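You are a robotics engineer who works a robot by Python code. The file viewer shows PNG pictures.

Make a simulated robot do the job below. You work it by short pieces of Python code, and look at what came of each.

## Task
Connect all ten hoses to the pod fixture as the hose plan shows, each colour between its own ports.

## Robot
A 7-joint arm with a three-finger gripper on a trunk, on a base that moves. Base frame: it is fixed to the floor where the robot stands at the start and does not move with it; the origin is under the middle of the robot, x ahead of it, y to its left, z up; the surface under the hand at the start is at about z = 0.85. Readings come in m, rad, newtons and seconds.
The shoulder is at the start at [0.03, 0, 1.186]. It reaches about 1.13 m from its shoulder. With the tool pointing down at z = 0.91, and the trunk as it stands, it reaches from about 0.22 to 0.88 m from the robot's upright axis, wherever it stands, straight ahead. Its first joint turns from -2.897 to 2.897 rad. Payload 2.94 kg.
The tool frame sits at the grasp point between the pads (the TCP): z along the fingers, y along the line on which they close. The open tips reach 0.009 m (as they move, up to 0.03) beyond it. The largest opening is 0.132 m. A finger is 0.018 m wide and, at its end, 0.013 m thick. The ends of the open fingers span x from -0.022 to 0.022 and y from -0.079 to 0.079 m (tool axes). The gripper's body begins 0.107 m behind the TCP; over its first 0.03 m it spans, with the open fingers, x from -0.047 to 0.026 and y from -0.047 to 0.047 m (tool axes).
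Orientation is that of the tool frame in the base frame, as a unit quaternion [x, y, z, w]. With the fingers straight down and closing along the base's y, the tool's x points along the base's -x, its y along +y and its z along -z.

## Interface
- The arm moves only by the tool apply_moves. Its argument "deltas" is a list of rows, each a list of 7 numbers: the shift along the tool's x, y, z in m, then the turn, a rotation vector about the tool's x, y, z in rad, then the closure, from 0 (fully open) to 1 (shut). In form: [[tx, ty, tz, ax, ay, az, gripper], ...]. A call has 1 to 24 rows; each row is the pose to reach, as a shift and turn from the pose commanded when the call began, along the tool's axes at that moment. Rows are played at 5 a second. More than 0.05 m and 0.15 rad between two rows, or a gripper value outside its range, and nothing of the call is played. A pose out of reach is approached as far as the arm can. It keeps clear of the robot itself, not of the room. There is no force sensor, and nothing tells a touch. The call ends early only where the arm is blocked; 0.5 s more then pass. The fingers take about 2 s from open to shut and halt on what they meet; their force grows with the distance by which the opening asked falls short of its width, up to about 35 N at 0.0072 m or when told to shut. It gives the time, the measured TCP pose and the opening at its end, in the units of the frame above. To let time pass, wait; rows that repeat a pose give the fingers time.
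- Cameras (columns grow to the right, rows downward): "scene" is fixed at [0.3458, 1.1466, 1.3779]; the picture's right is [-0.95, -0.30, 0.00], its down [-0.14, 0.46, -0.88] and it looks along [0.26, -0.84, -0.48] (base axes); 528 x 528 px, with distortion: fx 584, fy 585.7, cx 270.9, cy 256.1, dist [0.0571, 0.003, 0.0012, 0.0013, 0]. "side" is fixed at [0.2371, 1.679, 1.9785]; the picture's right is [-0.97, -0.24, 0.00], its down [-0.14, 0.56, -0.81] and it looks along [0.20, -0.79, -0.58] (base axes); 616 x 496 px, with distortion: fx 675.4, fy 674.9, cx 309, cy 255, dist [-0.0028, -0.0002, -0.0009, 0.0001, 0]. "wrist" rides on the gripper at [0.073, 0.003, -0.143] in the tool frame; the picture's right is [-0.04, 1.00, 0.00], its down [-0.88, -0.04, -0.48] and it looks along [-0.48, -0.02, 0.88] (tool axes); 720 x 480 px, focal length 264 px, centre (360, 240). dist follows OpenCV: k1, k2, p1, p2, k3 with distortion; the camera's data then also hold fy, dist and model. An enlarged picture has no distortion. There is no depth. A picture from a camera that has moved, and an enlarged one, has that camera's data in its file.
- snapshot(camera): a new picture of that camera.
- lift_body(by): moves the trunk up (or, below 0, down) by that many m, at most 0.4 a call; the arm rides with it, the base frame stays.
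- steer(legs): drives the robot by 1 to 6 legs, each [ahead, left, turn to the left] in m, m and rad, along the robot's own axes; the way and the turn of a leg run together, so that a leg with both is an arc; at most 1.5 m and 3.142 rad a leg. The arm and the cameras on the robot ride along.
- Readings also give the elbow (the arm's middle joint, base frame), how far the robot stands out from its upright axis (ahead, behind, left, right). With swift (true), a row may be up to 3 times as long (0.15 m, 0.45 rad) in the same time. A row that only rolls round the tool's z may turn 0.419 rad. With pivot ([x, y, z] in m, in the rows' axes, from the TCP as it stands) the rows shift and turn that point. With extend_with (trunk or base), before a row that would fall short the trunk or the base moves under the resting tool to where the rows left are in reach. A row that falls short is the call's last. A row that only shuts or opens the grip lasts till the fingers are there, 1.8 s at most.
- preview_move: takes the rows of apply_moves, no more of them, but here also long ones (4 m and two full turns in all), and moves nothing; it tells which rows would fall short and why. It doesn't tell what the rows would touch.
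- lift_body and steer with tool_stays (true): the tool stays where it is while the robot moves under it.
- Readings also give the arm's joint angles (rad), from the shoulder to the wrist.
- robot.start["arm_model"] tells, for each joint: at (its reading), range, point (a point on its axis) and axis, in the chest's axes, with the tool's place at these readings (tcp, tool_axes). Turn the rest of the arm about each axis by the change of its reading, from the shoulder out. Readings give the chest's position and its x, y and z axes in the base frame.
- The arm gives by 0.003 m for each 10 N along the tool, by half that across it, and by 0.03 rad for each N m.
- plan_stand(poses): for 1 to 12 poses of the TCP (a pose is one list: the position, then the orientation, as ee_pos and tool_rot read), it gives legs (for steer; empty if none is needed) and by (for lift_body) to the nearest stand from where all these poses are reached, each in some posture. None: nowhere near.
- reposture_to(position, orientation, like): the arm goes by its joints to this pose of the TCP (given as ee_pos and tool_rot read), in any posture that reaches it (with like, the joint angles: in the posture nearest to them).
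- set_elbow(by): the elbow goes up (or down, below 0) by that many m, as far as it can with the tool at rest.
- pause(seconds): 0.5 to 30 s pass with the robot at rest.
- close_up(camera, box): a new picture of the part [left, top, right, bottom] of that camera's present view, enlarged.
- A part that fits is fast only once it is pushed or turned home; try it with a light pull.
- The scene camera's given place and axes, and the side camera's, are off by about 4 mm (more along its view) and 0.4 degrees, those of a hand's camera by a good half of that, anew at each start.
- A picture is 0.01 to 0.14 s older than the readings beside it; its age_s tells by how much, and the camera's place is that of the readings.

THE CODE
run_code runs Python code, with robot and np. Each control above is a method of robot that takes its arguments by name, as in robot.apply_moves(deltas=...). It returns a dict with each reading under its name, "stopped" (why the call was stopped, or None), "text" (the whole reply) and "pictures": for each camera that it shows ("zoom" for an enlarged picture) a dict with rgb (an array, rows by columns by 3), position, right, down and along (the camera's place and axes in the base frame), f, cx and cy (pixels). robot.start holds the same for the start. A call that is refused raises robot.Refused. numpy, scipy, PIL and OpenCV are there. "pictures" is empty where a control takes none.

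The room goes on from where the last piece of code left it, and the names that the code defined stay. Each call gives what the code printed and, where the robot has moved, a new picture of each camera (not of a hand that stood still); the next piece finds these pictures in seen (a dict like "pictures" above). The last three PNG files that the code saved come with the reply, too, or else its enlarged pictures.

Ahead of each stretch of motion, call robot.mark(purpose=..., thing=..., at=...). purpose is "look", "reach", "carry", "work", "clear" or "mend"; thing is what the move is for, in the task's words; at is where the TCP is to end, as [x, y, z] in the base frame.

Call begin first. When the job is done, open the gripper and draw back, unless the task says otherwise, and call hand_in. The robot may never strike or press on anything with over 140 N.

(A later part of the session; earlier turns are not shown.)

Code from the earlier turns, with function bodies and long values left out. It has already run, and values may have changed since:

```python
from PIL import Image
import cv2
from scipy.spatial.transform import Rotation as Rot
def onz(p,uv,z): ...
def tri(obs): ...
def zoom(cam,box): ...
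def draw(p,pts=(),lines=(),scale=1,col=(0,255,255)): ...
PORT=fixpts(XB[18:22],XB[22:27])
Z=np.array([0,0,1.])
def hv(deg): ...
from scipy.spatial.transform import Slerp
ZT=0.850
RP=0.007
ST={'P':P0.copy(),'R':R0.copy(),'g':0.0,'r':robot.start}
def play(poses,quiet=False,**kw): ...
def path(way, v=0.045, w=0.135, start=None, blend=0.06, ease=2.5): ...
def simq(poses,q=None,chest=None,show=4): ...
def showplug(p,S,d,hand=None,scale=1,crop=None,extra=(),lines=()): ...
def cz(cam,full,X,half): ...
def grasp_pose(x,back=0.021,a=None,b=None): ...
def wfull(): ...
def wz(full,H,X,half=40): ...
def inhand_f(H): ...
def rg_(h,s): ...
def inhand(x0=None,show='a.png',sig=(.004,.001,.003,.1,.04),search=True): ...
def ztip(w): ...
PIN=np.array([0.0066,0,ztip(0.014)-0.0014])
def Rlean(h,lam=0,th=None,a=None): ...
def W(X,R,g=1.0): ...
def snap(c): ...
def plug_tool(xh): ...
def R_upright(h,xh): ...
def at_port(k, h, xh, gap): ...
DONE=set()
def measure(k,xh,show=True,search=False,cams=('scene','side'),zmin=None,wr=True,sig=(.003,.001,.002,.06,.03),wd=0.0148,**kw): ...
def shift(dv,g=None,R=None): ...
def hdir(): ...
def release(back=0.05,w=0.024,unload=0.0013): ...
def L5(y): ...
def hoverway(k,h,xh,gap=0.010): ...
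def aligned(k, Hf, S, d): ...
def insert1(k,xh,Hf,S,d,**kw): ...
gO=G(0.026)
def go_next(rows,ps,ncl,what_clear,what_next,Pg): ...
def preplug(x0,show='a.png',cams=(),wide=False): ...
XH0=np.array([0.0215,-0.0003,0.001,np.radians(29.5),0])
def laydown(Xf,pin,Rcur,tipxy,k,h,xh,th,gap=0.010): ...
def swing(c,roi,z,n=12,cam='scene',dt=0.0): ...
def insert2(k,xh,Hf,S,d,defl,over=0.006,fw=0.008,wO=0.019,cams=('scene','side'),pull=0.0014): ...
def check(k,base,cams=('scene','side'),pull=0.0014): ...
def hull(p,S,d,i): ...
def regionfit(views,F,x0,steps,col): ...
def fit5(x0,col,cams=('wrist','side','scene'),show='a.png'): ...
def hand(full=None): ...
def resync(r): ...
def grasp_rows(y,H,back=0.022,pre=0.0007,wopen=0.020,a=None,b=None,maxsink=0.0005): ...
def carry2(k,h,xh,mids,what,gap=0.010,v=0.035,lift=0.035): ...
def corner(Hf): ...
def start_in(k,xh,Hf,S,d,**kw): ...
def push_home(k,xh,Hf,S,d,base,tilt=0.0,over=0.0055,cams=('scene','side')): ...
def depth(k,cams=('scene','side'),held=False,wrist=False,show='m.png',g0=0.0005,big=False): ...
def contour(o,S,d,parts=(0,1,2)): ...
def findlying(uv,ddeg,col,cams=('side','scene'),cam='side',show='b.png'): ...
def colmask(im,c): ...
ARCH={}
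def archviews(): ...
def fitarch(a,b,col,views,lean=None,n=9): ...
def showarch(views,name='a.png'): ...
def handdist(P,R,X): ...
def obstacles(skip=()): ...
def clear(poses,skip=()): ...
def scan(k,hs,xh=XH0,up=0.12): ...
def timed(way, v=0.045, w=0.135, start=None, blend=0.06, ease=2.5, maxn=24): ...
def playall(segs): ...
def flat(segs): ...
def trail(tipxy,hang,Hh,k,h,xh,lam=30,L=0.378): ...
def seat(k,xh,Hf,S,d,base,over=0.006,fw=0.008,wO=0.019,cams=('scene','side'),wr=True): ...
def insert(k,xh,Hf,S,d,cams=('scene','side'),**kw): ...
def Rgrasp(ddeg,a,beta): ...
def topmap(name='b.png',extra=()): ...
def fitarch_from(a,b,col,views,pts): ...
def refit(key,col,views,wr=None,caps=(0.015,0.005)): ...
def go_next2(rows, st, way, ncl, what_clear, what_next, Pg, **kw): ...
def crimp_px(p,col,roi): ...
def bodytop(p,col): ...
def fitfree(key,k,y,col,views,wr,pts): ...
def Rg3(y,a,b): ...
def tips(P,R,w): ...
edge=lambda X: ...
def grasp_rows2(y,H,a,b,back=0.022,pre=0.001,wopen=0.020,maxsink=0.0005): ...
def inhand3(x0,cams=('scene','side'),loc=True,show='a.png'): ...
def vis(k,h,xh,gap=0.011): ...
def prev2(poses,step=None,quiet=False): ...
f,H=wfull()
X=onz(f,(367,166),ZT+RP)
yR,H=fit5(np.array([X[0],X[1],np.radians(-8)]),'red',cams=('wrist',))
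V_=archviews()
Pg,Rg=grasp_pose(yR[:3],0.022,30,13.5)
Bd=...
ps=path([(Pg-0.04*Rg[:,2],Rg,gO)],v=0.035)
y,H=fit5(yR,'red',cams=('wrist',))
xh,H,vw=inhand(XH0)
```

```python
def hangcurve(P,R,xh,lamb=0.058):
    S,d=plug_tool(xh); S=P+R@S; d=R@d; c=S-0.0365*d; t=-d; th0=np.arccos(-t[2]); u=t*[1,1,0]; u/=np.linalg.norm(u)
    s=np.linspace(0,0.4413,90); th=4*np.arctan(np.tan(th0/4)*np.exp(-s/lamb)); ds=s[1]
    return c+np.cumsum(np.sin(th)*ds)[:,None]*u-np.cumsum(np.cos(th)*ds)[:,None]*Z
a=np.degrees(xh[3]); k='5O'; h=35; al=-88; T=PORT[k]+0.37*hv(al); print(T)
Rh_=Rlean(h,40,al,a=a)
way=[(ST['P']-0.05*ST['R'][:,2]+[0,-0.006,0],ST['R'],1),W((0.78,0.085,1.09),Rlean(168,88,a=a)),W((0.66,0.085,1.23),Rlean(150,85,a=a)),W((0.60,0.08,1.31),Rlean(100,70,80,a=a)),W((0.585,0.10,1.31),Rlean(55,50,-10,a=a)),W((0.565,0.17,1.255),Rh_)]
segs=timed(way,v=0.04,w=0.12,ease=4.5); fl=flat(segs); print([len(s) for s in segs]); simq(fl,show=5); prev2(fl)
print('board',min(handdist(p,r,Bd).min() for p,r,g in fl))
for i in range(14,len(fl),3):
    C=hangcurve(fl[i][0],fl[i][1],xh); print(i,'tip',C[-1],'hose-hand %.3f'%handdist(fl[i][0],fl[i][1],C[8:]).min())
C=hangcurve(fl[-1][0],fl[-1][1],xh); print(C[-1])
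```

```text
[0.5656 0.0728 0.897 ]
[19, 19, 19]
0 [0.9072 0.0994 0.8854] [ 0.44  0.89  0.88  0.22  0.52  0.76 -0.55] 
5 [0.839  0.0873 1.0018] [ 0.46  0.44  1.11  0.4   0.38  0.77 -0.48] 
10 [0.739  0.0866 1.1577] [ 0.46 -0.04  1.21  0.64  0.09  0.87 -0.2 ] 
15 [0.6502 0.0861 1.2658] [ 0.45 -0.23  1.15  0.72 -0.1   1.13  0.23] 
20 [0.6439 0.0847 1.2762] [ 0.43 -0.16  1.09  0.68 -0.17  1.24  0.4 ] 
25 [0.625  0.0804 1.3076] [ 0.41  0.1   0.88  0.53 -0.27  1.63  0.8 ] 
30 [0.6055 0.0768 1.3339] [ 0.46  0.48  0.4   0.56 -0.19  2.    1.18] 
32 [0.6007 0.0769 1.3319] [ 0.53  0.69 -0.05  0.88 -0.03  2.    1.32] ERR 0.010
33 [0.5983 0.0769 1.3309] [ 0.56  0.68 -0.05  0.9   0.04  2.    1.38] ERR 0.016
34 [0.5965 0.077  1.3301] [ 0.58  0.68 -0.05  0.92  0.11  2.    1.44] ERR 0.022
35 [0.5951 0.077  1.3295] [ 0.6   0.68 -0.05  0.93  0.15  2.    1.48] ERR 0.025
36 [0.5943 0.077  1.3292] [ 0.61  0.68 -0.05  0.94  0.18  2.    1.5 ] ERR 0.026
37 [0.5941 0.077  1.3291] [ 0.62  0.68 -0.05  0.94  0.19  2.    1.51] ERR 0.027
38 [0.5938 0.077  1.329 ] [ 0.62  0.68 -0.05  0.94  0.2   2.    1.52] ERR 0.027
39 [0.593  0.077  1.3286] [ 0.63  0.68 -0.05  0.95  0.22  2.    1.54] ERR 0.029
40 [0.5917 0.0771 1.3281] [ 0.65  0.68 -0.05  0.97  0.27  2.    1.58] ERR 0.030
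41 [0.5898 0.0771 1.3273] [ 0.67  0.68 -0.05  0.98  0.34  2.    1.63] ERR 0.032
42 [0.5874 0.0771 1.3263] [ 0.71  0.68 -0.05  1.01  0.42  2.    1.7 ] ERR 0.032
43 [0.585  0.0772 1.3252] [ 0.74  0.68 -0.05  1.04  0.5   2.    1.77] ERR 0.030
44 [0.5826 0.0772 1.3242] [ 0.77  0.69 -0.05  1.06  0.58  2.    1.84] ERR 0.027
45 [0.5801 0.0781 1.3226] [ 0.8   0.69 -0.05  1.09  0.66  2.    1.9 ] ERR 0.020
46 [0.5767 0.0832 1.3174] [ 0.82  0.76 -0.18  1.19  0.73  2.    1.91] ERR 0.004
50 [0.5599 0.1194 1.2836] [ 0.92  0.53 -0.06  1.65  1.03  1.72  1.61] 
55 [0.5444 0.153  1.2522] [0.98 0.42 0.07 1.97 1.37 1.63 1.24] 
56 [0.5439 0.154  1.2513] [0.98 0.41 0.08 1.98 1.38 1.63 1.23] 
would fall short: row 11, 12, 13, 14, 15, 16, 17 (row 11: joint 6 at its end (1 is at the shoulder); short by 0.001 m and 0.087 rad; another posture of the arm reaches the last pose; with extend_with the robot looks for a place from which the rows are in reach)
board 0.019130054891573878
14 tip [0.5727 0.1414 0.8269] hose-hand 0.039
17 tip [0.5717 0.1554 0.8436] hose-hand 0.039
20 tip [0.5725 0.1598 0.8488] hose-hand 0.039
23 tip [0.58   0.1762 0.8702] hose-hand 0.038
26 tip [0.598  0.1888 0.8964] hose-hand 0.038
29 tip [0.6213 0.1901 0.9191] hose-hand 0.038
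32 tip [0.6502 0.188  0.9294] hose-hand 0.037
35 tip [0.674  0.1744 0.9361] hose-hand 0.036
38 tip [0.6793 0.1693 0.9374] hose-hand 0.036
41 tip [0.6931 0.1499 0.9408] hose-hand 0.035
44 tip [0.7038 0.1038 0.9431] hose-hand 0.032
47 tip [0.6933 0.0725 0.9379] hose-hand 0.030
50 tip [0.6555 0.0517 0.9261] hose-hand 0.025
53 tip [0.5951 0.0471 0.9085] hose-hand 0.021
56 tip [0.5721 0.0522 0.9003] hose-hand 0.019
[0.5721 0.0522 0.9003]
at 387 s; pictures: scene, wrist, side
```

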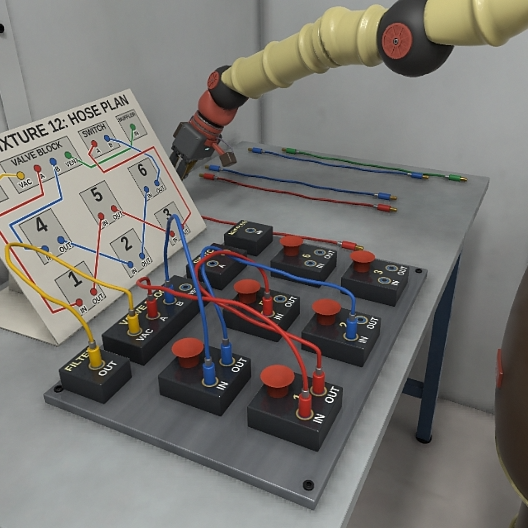

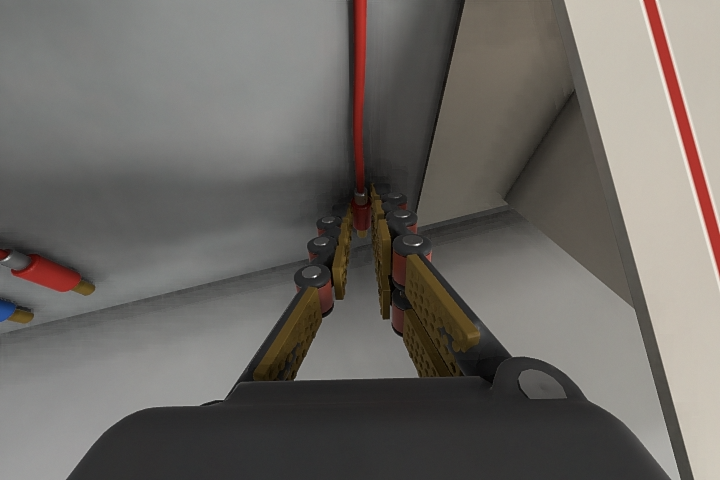

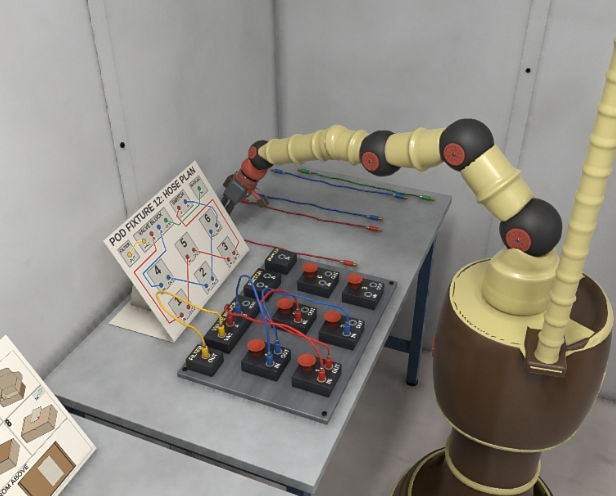

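```python
way=[(ST['P']-0.05*ST['R'][:,2]+[0,-0.006,0],ST['R'],1),W((0.78,0.085,1.08),Rlean(165,80,a=a)),W((0.67,0.08,1.22),Rlean(140,60,140,a=a)),W((0.61,0.07,1.27),Rlean(90,38,70,a=a)),W((0.585,0.10,1.265),Rlean(55,32,-10,a=a)),W((0.56,0.175,1.24),Rh_)]
segs=timed(way,v=0.04,w=0.125,ease=4.5); fl=flat(segs); print([len(s) for s in segs]); simq(fl,show=5); prev2(fl)
print('board',min(handdist(p,r,Bd).min() for p,r,g in fl))
for i in range(14,len(fl),3):
    C=hangcurve(fl[i][0],fl[i][1],xh); S_,d_=plug_tool(xh); print(i,'lam %.0f'%np.degrees(np.arccos(-(fl[i][1]@d_)[2])),'tip',C[-1],'hose-hand %.3f'%handdist(fl[i][0],fl[i][1],C[8:]).min())
C=hangcurve(fl[-1][0],fl[-1][1],xh); print(C[-1])
```

```text
[21, 21]
0 [0.9071 0.0994 0.8856] [ 0.44  0.89  0.88  0.22  0.52  0.76 -0.55] 
5 [0.8339 0.0869 1.0095] [ 0.45  0.46  1.05  0.41  0.3   0.84 -0.38] 
10 [0.7283 0.0808 1.1737] [0.45 0.24 0.93 0.53 0.02 1.27 0.02] 
15 [0.6563 0.0687 1.2594] [0.53 0.42 0.66 0.44 0.05 1.77 0.48] 
20 [0.6366 0.0615 1.2736] [0.58 0.53 0.55 0.4  0.14 1.94 0.76] 
25 [0.6169 0.0547 1.2874] [0.65 0.65 0.26 0.62 0.24 2.   1.04] 
30 [0.5889 0.0691 1.2815] [0.78 0.58 0.24 0.9  0.58 1.93 1.45] 
35 [0.5608 0.1104 1.2605] [0.92 0.31 0.45 1.32 0.98 1.71 1.5 ] 
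40 [0.5396 0.1576 1.237 ] [0.98 0.13 0.63 1.66 1.37 1.64 1.27] 
41 [0.5389 0.159  1.2363] [0.98 0.13 0.64 1.67 1.38 1.64 1.27] 
every row is in reach
board 0.01926916502733168
14 lam 55 tip [0.5844 0.1703 0.8556] hose-hand 0.038
17 lam 47 tip [0.6004 0.1892 0.8808] hose-hand 0.038
20 lam 44 tip [0.61   0.1927 0.8896] hose-hand 0.038
23 lam 42 tip [0.6216 0.1937 0.898 ] hose-hand 0.037
26 lam 37 tip [0.6593 0.1828 0.9167] hose-hand 0.036
29 lam 31 tip [0.6991 0.152  0.9218] hose-hand 0.034
32 lam 32 tip [0.7069 0.0905 0.9192] hose-hand 0.031
35 lam 30 tip [0.6631 0.0496 0.9109] hose-hand 0.025
38 lam 37 tip [0.5909 0.0484 0.8935] hose-hand 0.021
41 lam 41 tip [0.5671 0.0572 0.8853] hose-hand 0.019
[0.5671 0.0572 0.8853]
at 387 s; pictures: scene, wrist, side
```

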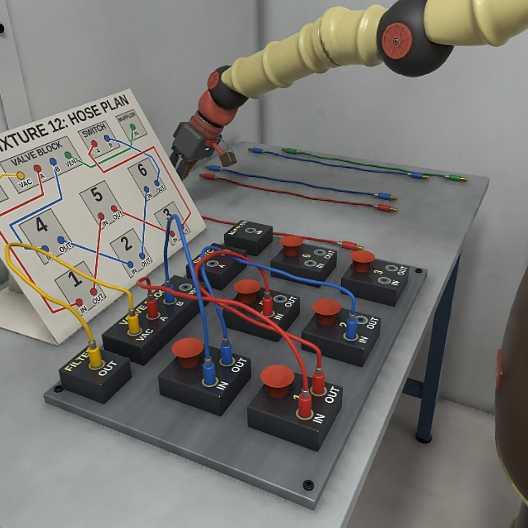

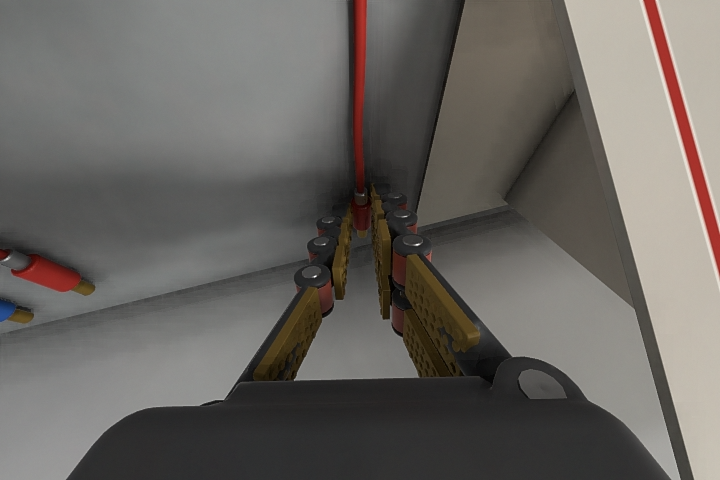

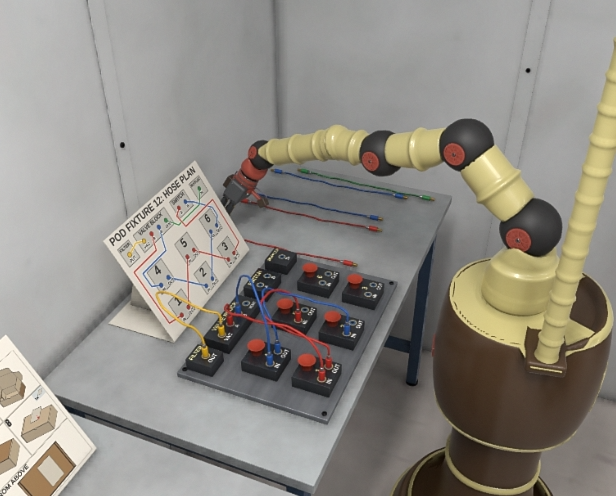

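```python
robot.mark(purpose='carry',thing='red hose to pod 5 OUT',at=[float(v) for v in at_port('5O',35,xh,0.01)[0]])
playall(segs)
```

```text
t 392.4 pos [0.6393 0.0608 1.2734] err mm [ 2.7 -0.7 -0.2] rot mrad [-0.9  4.7  0.2] w 0.0135 q [0.583, 0.525, 0.501, 0.48, 0.131, 1.908, 0.75] stopped None
t 397.1 pos [0.5389 0.1594 1.2358] err mm [-0.   0.4 -0.5] rot mrad [1.9 2.  3.3] w 0.0135 q [0.981, 0.068, 0.761, 1.578, 1.379, 1.649, 1.29] stopped None
at 397 s; pictures: scene, wrist, side
```

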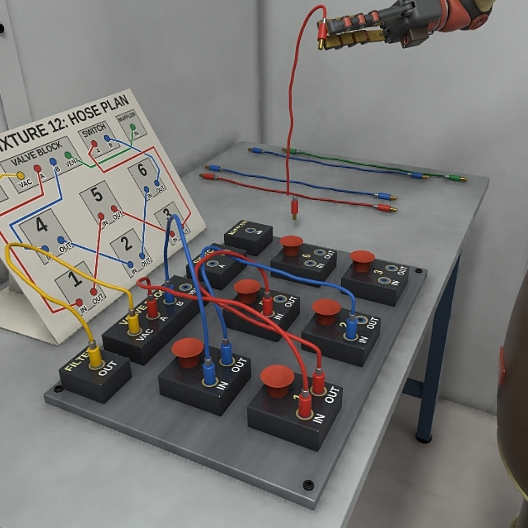

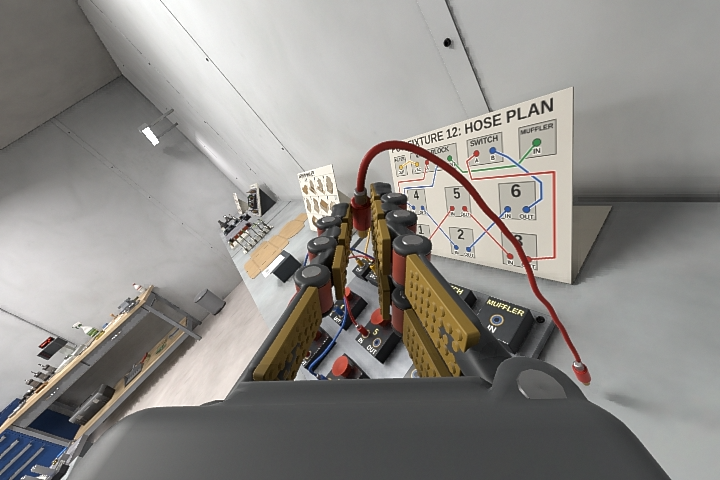

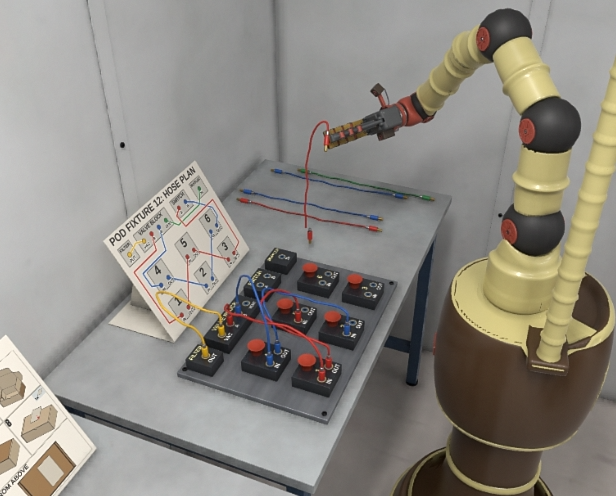

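```python
def blob(p,col,uv,r=25,k=4):
    l,t=max(int(uv[0]-r),0),max(int(uv[1]-r),0); m=colmask(p['rgb'][t:t+2*r,l:l+2*r],col).astype(np.uint8); m=cv2.morphologyEx(m,cv2.MORPH_OPEN,np.ones((k,k),np.uint8))
    n,lab,stt,cen=cv2.connectedComponentsWithStats(m)
    if n<2: return None
    j=1+stt[1:,4].argmax(); return cen[j]+[l+.5,t+.5]
def hangpos(col,uvs,n=10):
    out=[]
    for i in range(n):
        obs=[]
        for c,uv in uvs.items():
            p=wfull()[0] if c=='wrist' else snap(c); b=blob(p,col,uv,r=30 if c=='wrist' else 20,k={'wrist':7,'scene':5,'side':4}[c])
            if b is not None: obs.append((p,b))
        if len(obs)>1: X,e=tri(obs); out.append(X); print(np.round(X,3),np.round(max(e),3),end=' | ')
    out=np.array(out); print('\nmean of last half',out[len(out)//2:].mean(0)); return out[len(out)//2:].mean(0)
Xb=hangpos('red',{'wrist':(582,374),'scene':(295,208),'side':(310,235)})
print(ST['P']+ST['R']@PIN)
```

```text
[0.621 0.126 0.896] 0.003 | [0.621 0.129 0.895] 0.003 | [0.612 0.154 0.908] 0.002 | [0.615 0.143 0.902] 0.002 | [0.613 0.151 0.908] 0.002 | [0.612 0.154 0.908] 0.002 | [0.615 0.142 0.902] 0.002 | [0.614 0.147 0.905] 0.002 | [0.612 0.154 0.908] 0.002 | [0.612 0.154 0.908] 0.002 | 
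mean of last half [0.6132 0.15   0.9062]
[0.56  0.175 1.24 ]
at 404 s; pictures: none, as the robot has not moved
```

```python
f,H=wfull(); zw=wz(f,H,Xb); zs=cz('scene',robot.snapshot(camera='scene')['pictures']['scene'],Xb,44); zd=cz('side',robot.snapshot(camera='side')['pictures']['side'],Xb,41)
Image.fromarray(np.hstack([np.array(draw(p,pts=[Xb]))[:480] for p in(zw,zs,zd)])).save('a.png'); print([p['rgb'].shape for p in(zw,zs,zd)])
```

```text
[(480, 720, 3), (528, 528, 3), (500, 616, 3)]
at 408 s; pictures: a.png
```

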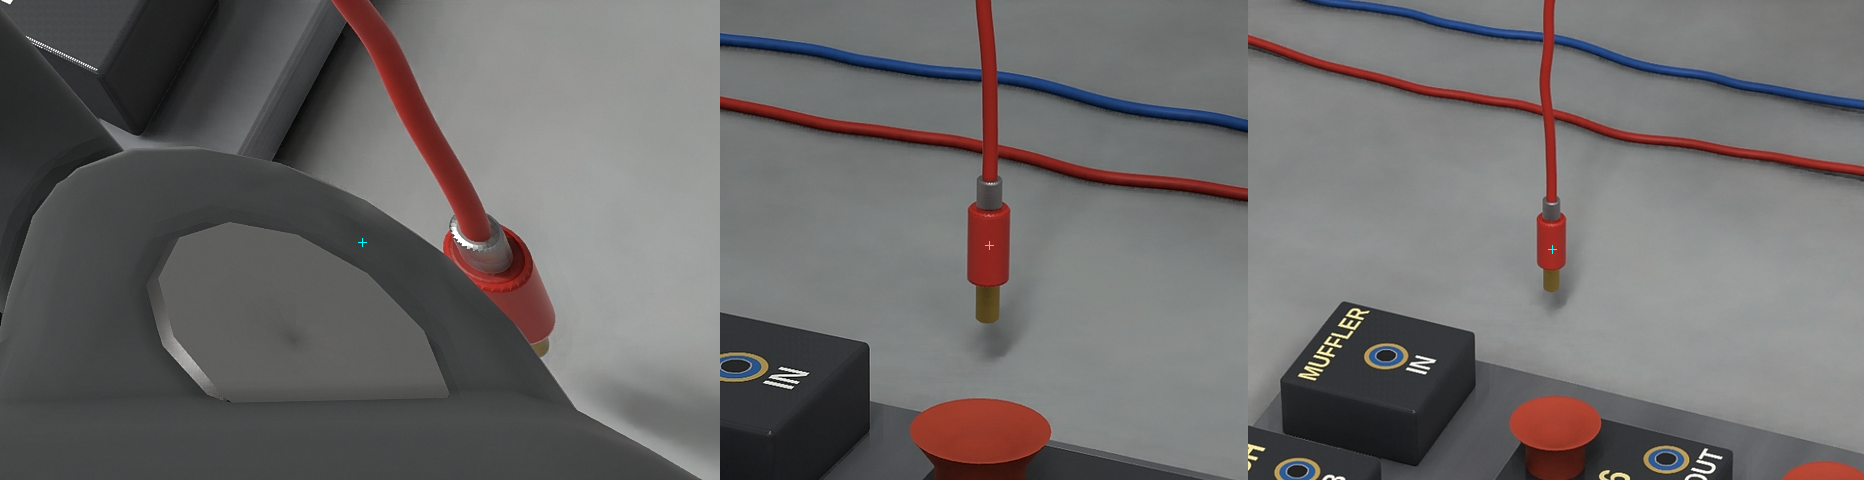

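```python
Xc,e=tri([(zw,(476,235)),(zs,(269,181)),(zd,(303,201))]); print(Xc,e)
pinch=ST['P']+ST['R']@PIN; hang=(Xc-pinch)*[1,1,0]; Hh=pinch[2]-(Xc[2]-0.0513); print(hang,np.degrees(np.arctan2(hang[1],hang[0])),Hh)
```

```text
[0.6185 0.1295 0.9193] [0.0009624939359984071, 0.0006138791226903288, 0.00037952134330949266]
[ 0.0585 -0.0455 -0.    ] -37.83611483154847 0.37202137554772796
at 408 s; pictures: none, as the robot has not moved
```

```python
T=PORT[k]+0.37*hv(-100); T[2]=ZT; u=hv(80); L=0.385; h=32
p1=T-hang+Z*(Hh-0.004)
way=[W(p1+Z*0.012+[0.02,0.005,0],Rlean(35,40,-95,a=a)),W(p1+[0.01,0.01,0],Rlean(35,40,-100,a=a))]
for D,l in((0.17,38),(0.26,35),(0.33,24)): way.append(W(T+u*D+Z*np.sqrt(L*L-D*D),Rlean(h,l,-105,a=a)))
way+=hoverway(k,h,xh)
for w_ in way: print(w_[0]+w_[1]@PIN,'wrist',w_[0]-0.27*w_[1][:,2])
ps=path(way,v=0.033,blend=0.03); print(len(ps)); simq(ps); prev2(ps); print(clear(ps))
```

```text
[0.4499 0.1287 1.23  ] wrist [ 0.2317 -0.0713  1.229 ]
[0.4399 0.1337 1.218 ] wrist [ 0.218  -0.0618  1.2062]
[0.5179 0.2456 1.1954] wrist [0.2848 0.0634 1.1878]
[0.5336 0.3342 1.1339] wrist [0.3004 0.152  1.1387]
[0.5457 0.4032 1.0483] wrist [0.314  0.226  1.0981]
[0.5524 0.4402 0.9736] wrist [0.3302 0.3033 1.1131]
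[0.5524 0.4402 0.9436] wrist [0.3302 0.3033 1.0831]
22
0 [0.5331 0.1566 1.2357] [0.99 0.07 0.76 1.58 1.38 1.65 1.28] 
4 [0.4294 0.1164 1.2213] [1.21 0.06 0.82 1.61 1.25 1.8  1.12] 
8 [0.4811 0.2098 1.1936] [ 1.03 -0.07  0.91  1.79  1.45  1.65  0.95] 
12 [0.5105 0.3138 1.1326] [ 0.81 -0.12  1.02  1.91  1.65  1.51  0.74] 
16 [0.5244 0.393  1.0387] [ 0.57 -0.14  1.14  1.93  1.87  1.27  0.45] 
20 [0.5305 0.4266 0.957 ] [ 0.33 -0.19  1.23  1.91  2.16  0.95  0.16] 
21 [0.5305 0.4266 0.9506] [ 0.33 -0.18  1.25  1.9   2.17  0.95  0.15] 
every row is in reach
{'4O-2I': 18, '1O-5I': 22, 'plug5I': 24, 'cups': 28}
at 412 s; pictures: scene, wrist, side
```

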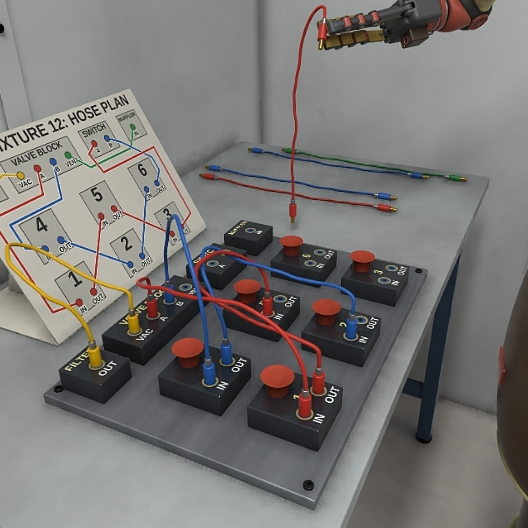

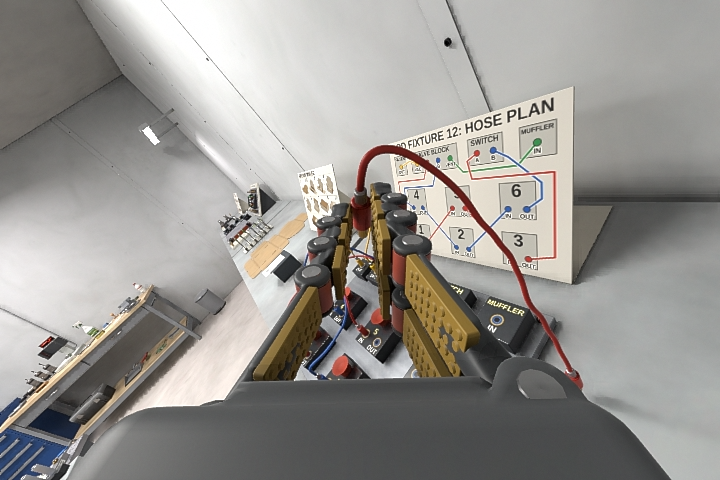

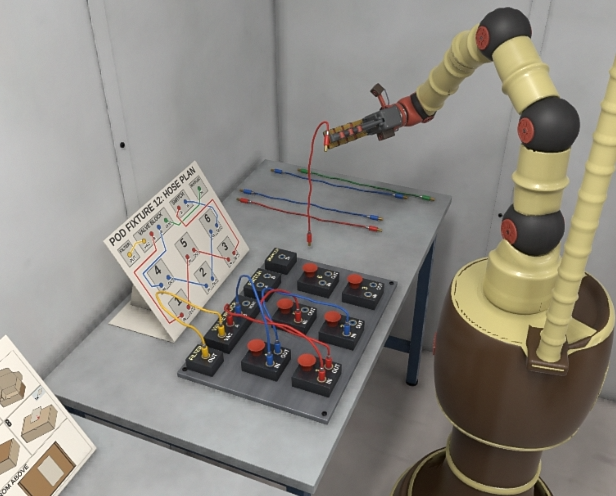

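```python
T=PORT[k]+0.368*hv(-97); T[2]=ZT; u=hv(83); p1=T-hang+Z*(Hh-0.006)
Pt,Rt,_=W(p1,Rlean(35,40,-98,a=a)); P0,R0=ST['P'].copy(),ST['R'].copy(); sl=Slerp([0,1],Rot.from_matrix([R0,Rt]))
ts=[0.08,0.24,0.42,0.6,0.78,0.93,1.0]; tz=[0,0.03,0.1,0.22,0.42,0.72,1.0]
ps1=[(P0+(Pt-P0)*np.array([t,t,z]),sl(t).as_matrix(),1.0) for t,z in zip(ts,tz)]
way=[W(T+u*D+Z*np.sqrt(L*L-D*D),Rlean(h,l,-105,a=a)) for D,l in((0.17,38),(0.26,35),(0.33,24))]+hoverway(k,h,xh)
ps2=path(way,v=0.035,blend=0.03,start=ps1[-1],ease=2); print(len(ps2),clear(ps2))
play(ps1+ps2); xh,Hf,S,d=measure(k,xh)
```

```text
17 {'4O-2I': 17, '1O-5I': 22, 'plug5I': 24, 'cups': 28}
t 421.1 pos [0.5319 0.4254 0.9509] err mm [ 1.4 -1.2  0.3] rot mrad [-0.5  3.4  2.7] w 0.0135 q [0.346, -0.124, 1.182, 1.944, 2.175, 0.976, 0.119] stopped None
5O [-0.5 -0.3] 0.71; 6I [-0.4  0. ] 0.71; 2O [-0.1 -0.1] 0.77; VENT [-0.6 -0.6] 0.95; SA [-0.5 -0.3] 0.96; SB [-0.5 -0.2] 0.96; M [-0.5 -0.3] 0.95; 
corr mm [ 0.2 -0.   0.4] mrad [1.7 0.6 1.8] rms 0.27 7
in hand [23.2 -0.4  2.5] [28.7 -0. ] res 0.01 419 | tip-port mm [-0.1  -1.98  9.41] tilt deg [-0.4 -0.9]
at 421 s; pictures: scene, wrist, side, m.png
```

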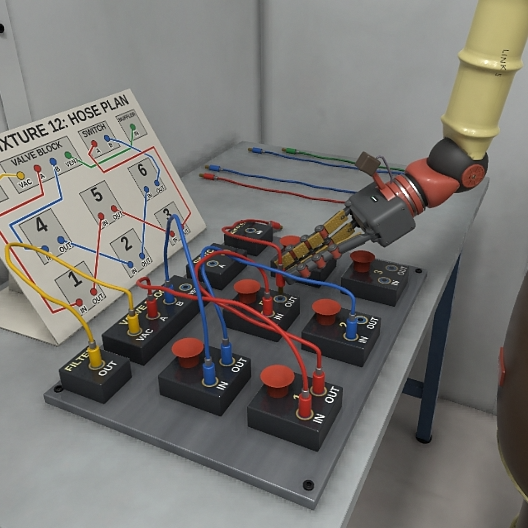

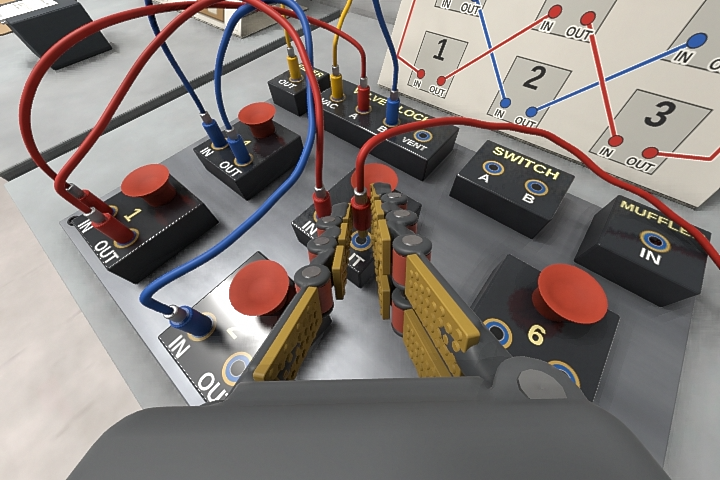

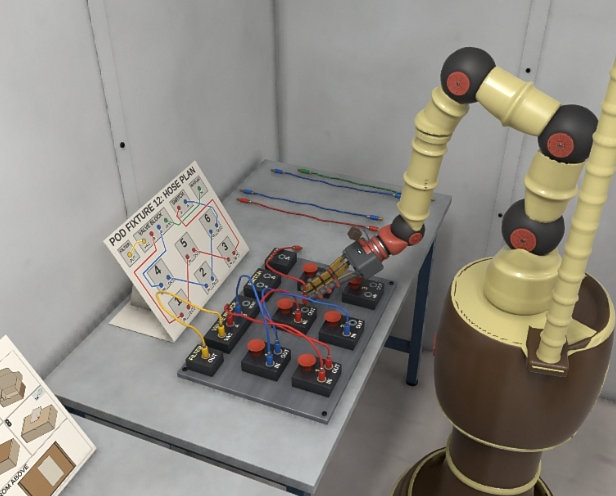

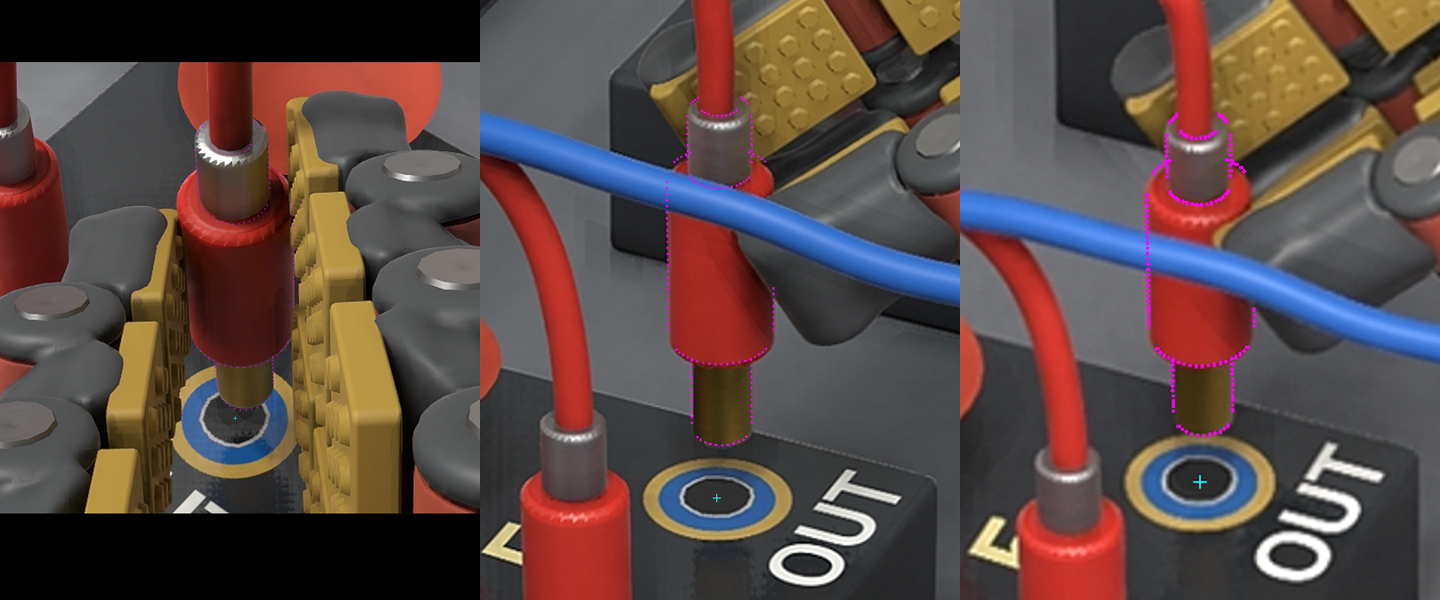

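```python
insert('5O',xh,Hf,S,d,fw=0.010)
```

```text
t 422.4 pos [0.5309 0.4271 0.9358] err mm [ 0.7 -0.8  0.5] rot mrad [ 2.9 -2.8  2.4] w 0.0135 q [0.351, -0.084, 1.218, 1.904, 2.183, 1.014, 0.094] stopped None

corr mm [ 0.5 -0.3  0.7] mrad [1.6 2.5 1.7] rms 0.28 5
in hand [22.7 -0.3  2.6] [28.5  0.3] res 0.02 348 | tip-port mm [ 0.04 -0.24 -4.32] tilt deg [ 0.1 -0.3]
corner minus shoulder mm -3.4

corr mm [ 0.4 -0.5  0.7] mrad [1.4 2.4 3.7] rms 0.35 5
in hand [23.1 -0.3  2.7] [27.9  0.4] res 0.01 326 | tip-port mm [-0.14 -0.37 -9.34] tilt deg [-0.1 -0.5]
stage 1: arm gives 2.3 mm, corner 2.4 mm
t 426.6 pos [0.5401 0.432  0.9296] err mm [ 1.4 -1.2  4.1] rot mrad [ 6.4 -6.4  5.9] w 0.0135 q [0.328, -0.056, 1.223, 1.869, 2.204, 1.018, 0.096] stopped None

corr mm [ 0.3 -0.4  0.6] mrad [ 3.6 -0.1  3.5] rms 0.37 5
5O shoulder gap mm -0.30 at [-0.  -0.2] tilt [-0.7  1. ] res 0.01 146
pressed: arm gives 5.2 mm, finger corner 2.0 mm
t 427.6 pos [0.5406 0.4323 0.9298] err mm [ 1.9 -0.9 -2.5] rot mrad [0.9 4.2 2.3] w 0.0135 q [0.325, -0.066, 1.216, 1.88, 2.206, 1.004, 0.101] stopped None

corr mm [ 0.2 -0.2  0.9] mrad [ 3.1 -0.3  3.9] rms 0.37 5
5O shoulder gap mm -0.20 at [-0.  -0.2] tilt [-1.2  0.7] res 0.02 144
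pulled: arm gives 1.4 mm, hand rose 0.2 mm
at 428 s; pictures: scene, wrist, side, m.png
```

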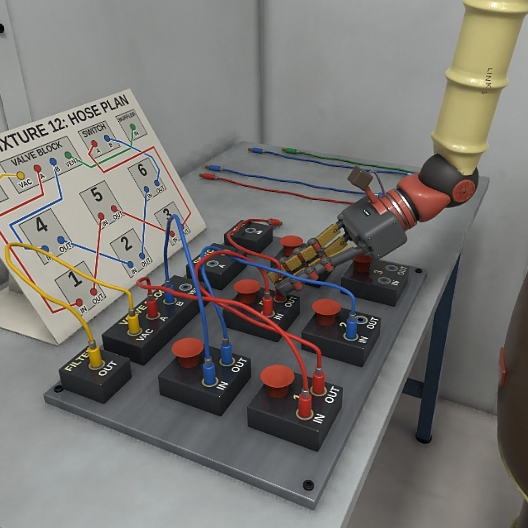

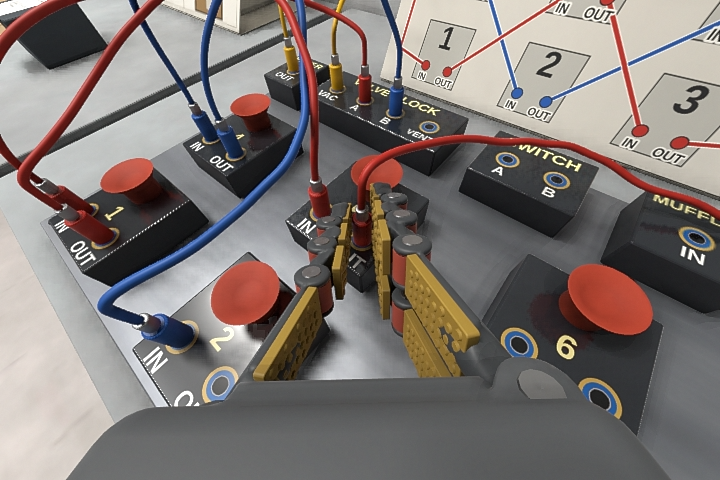

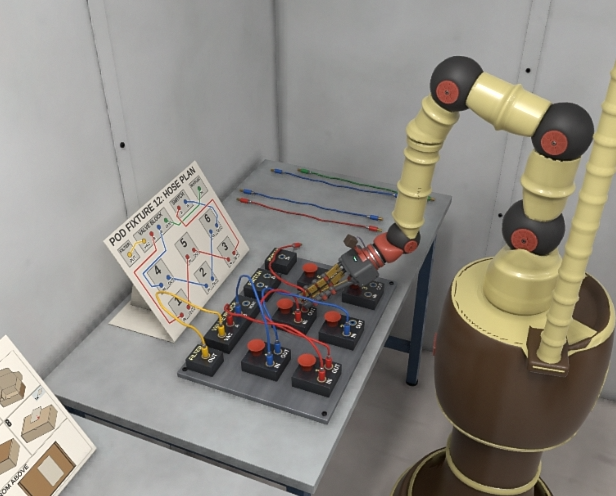

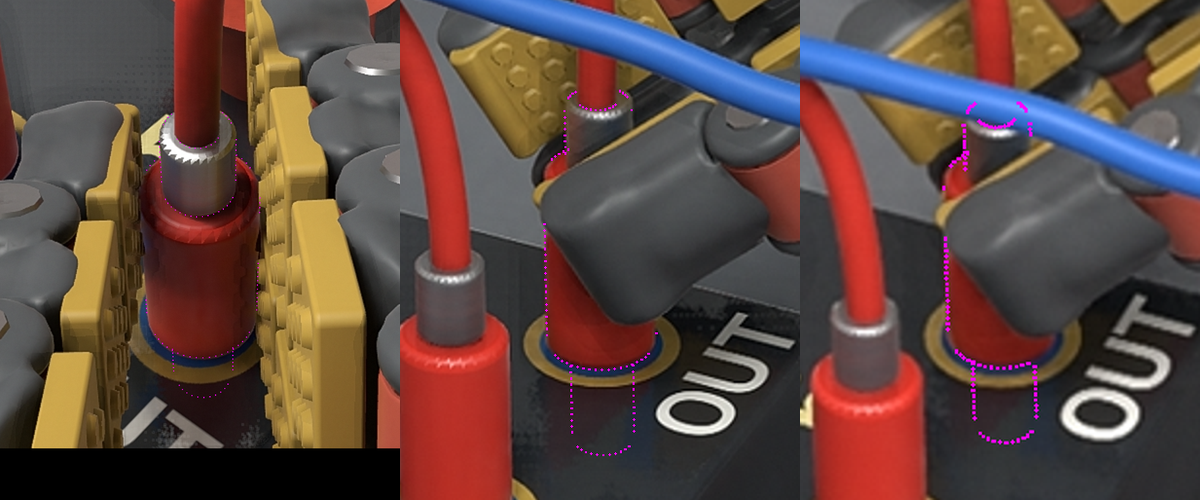

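```python
DONE.add('5O')
yR=findlying((296,246),-115,'red'); print(yR,fit5.ztab)
z1=zoom('scene',[205,195,315,305]); z2=zoom('side',[250,225,340,300])
Image.fromarray(np.hstack([z1['rgb'][:490],z2['rgb'][:490]])).save('c.png')
```

```text
plug [0.6569 0.1322] -108.5 table dz 0.3 mm, incline 25.8 deg res 0.00 314
[ 0.6569  0.1322 -1.8943  0.0086  0.4509] 0.8502721428806941
at 428 s; pictures: b.png, c.png
```

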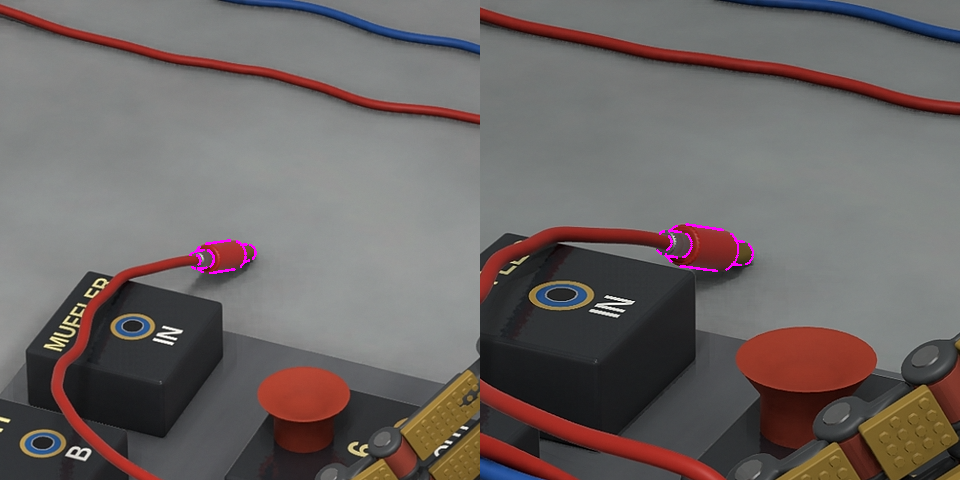

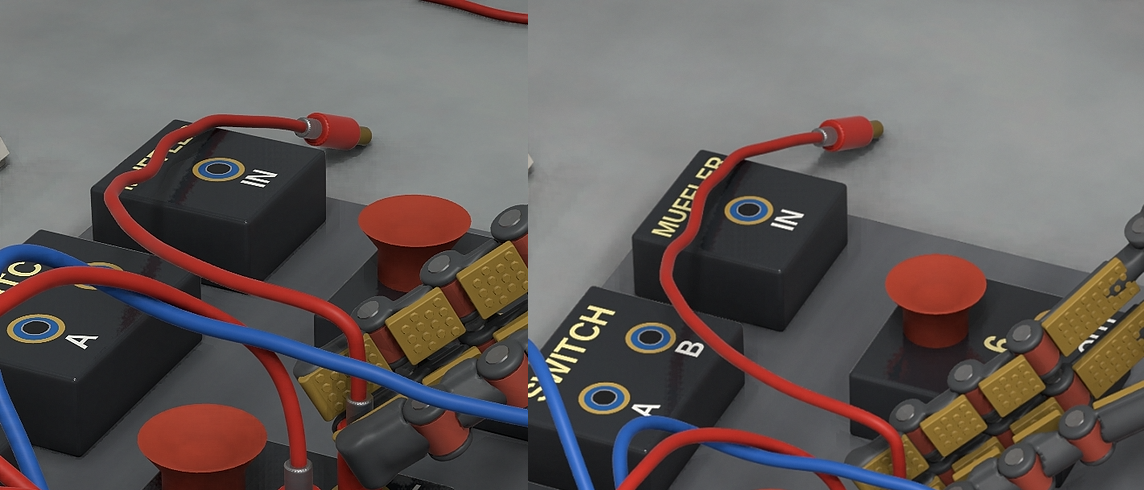

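```python
scan('3I',[40,50,60,70,85])
S,d=L5(yR); Rg=Rg3(yR,4,5); Pg=S-0.022*d-Rg@PIN; print(np.round((tips(Pg,Rg,0.02)[:,2]-0.85)*1e3,1))
rows,st,wb=release(unload=ST['pull'],back=0.05,w=0.021)
way=[wb,W((0.50,0.36,1.02),Rlean(40,25),gO),W((0.57,0.21,1.04),Rlean(60,80),gO),(Pg-0.11*Rg[:,2],Rg,gO),(Pg-0.04*Rg[:,2],Rg,gO)]
ps=path(way,start=st); print(len(ps)); simq(ps,show=4); prev2(ps); print(clear(ps[2:],skip=('5O',)))
```

```text
3I 40 seat {'cups': 7} | from above {'cups': 7}
3I 50 seat {'cups': 4} | from above {'cups': 4}
3I 60 seat {'cups': 3} | from above {'cups': 3}
3I 70 seat {'cups': 2} | from above {'cups': 2}
3I 85 seat {'cups': 0} | from above {'cups': 0}
[17.  17.9 18.2 19.2 19.7 16.3 15.4]
19
0 [0.5323 0.4292 0.9357] [ 0.34 -0.08  1.22  1.9   2.2   1.01  0.1 ] 
4 [0.489  0.3637 1.0165] [ 0.47 -0.15  0.71  2.17  1.53  0.65  0.61] 
8 [0.5193 0.2929 1.0491] [0.34 0.16 0.18 2.14 0.36 0.57 1.66] 
12 [0.5656 0.2217 1.0637] [ 0.21  0.39  0.08  1.86 -0.33  0.92  2.13] 
16 [0.6519 0.1432 0.9709] [ 0.38  0.63  0.09  1.67 -0.11  0.67  1.64] 
18 [0.6539 0.1398 0.9355] [ 0.39  0.68  0.11  1.65 -0.11  0.62  1.64] 
every row is in reach
{'cups': 39}
at 428 s; pictures: scene, wrist, side
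```

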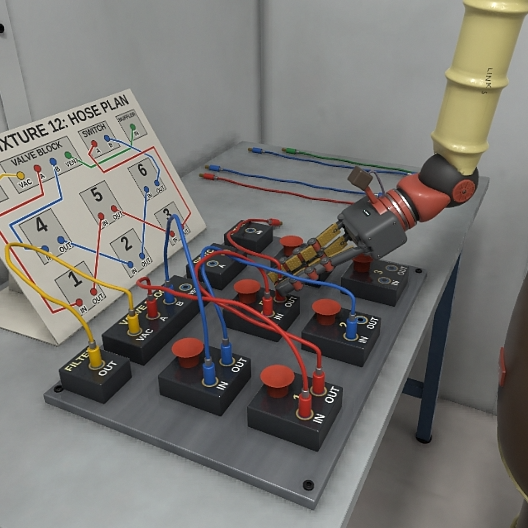

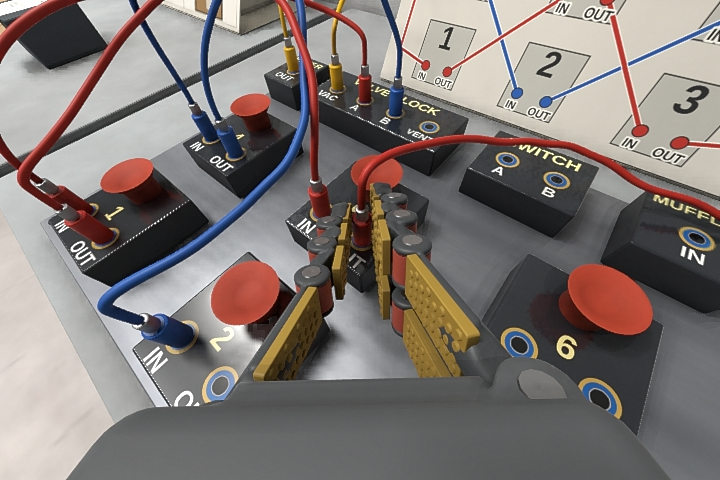

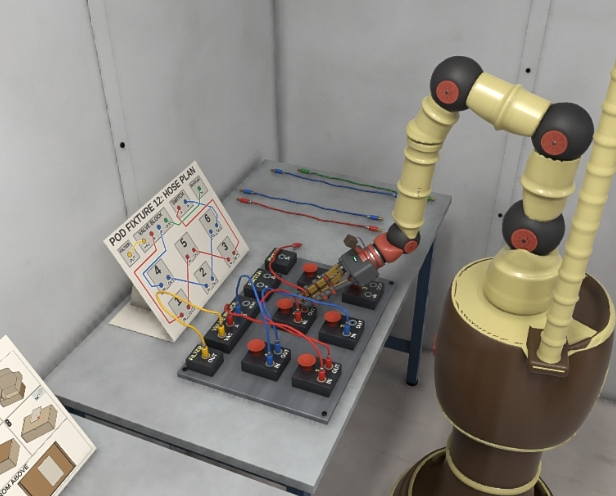

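```python
go_next2(rows,st,way,1,'red hose at pod 5 OUT','free end of the red hose',Pg,w=0.12)
y,H=fit5(yR,'red')
```

```text
t 430.0 pos [0.5016 0.4098 0.9585] err mm [ 0.2 -0.2 -0.4] rot mrad [2.3 1.7 5.1] w 0.0204 q [0.449, -0.154, 1.176, 2.007, 2.079, 1.016, 0.11] stopped None
t 435.2 pos [0.6543 0.1389 0.9359] err mm [ 0.4 -0.9  0.4] rot mrad [ 5.3  1.6 -3.2] w 0.0256 q [0.391, 0.63, 0.187, 1.623, -0.105, 0.621, 1.63] stopped None
plug [0.6554 0.1304] -108.8 table dz 0.8 mm, incline 25.5 deg res 0.02 158
at 435 s; pictures: scene, wrist, side, a.png
```

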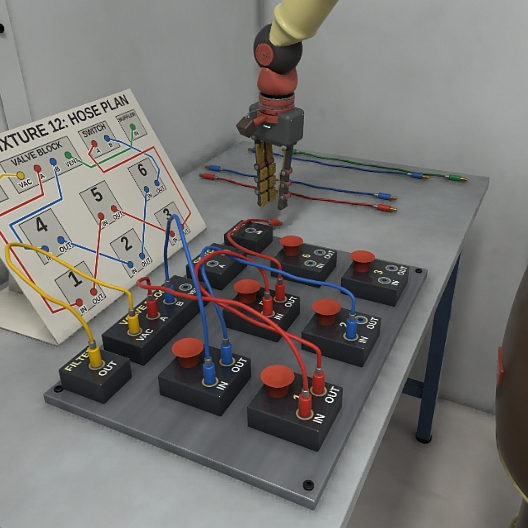

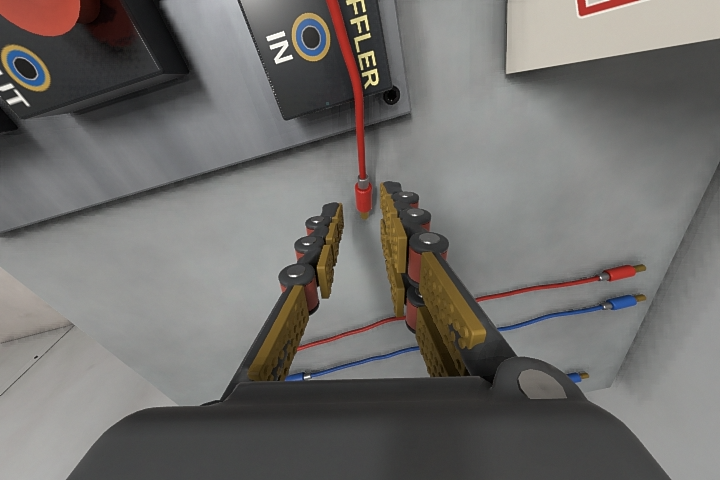

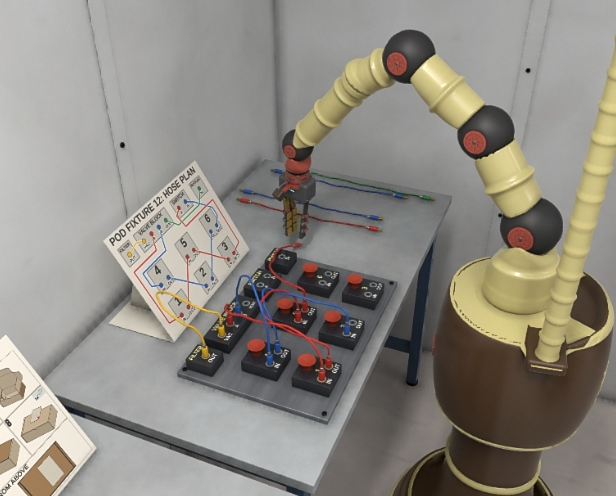

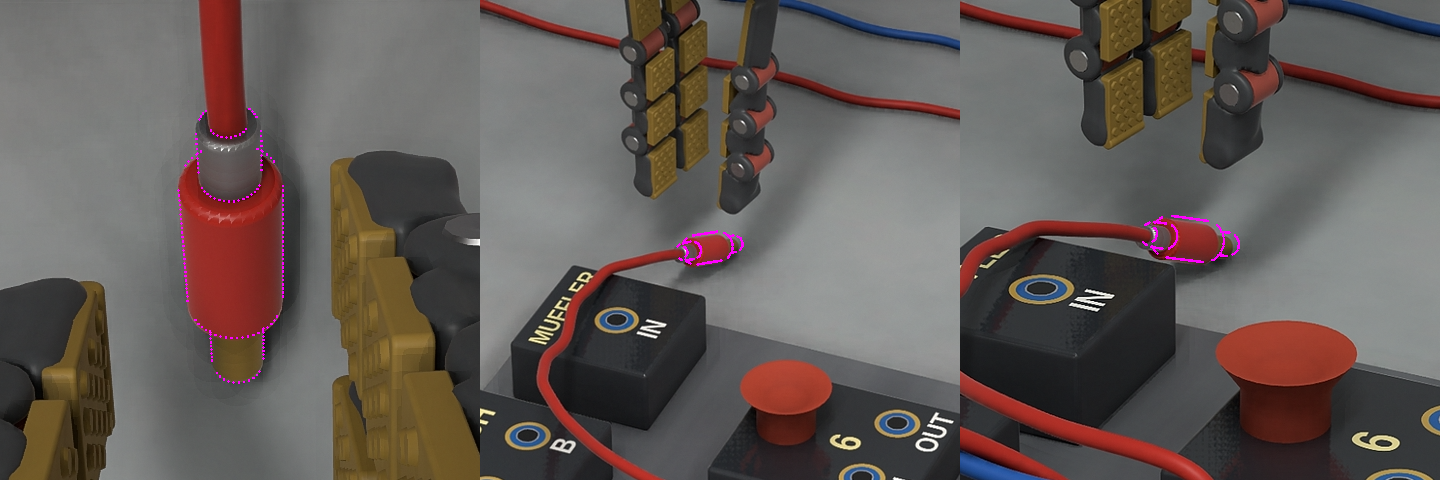

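```python
play(grasp_rows2(y,H,4.5,5,maxsink=0.0012)); xh=inhand3(XH0.copy())
```

```text
room 15.0 sink 1.2 up 0.0 in-hand angle 30.0
t 437.4 pos [0.6562 0.1347 0.8919] err mm [-0.9 -0.7 -1.2] rot mrad [ 1.9 -1.9  3.2] w 0.0141 q [0.389, 0.693, 0.213, 1.592, -0.136, 0.562, 1.66] stopped None

corr mm [0. 0. 0.] mrad [0. 0. 0.] rms 0.0 0
in hand [22.2 -0.3 -1.8] [29.8  0.1] res 0.05 267 [0.6509 0.119  0.8593] [-0.2862 -0.8566 -0.4293]
at 437 s; pictures: scene, wrist, side, a.png
```

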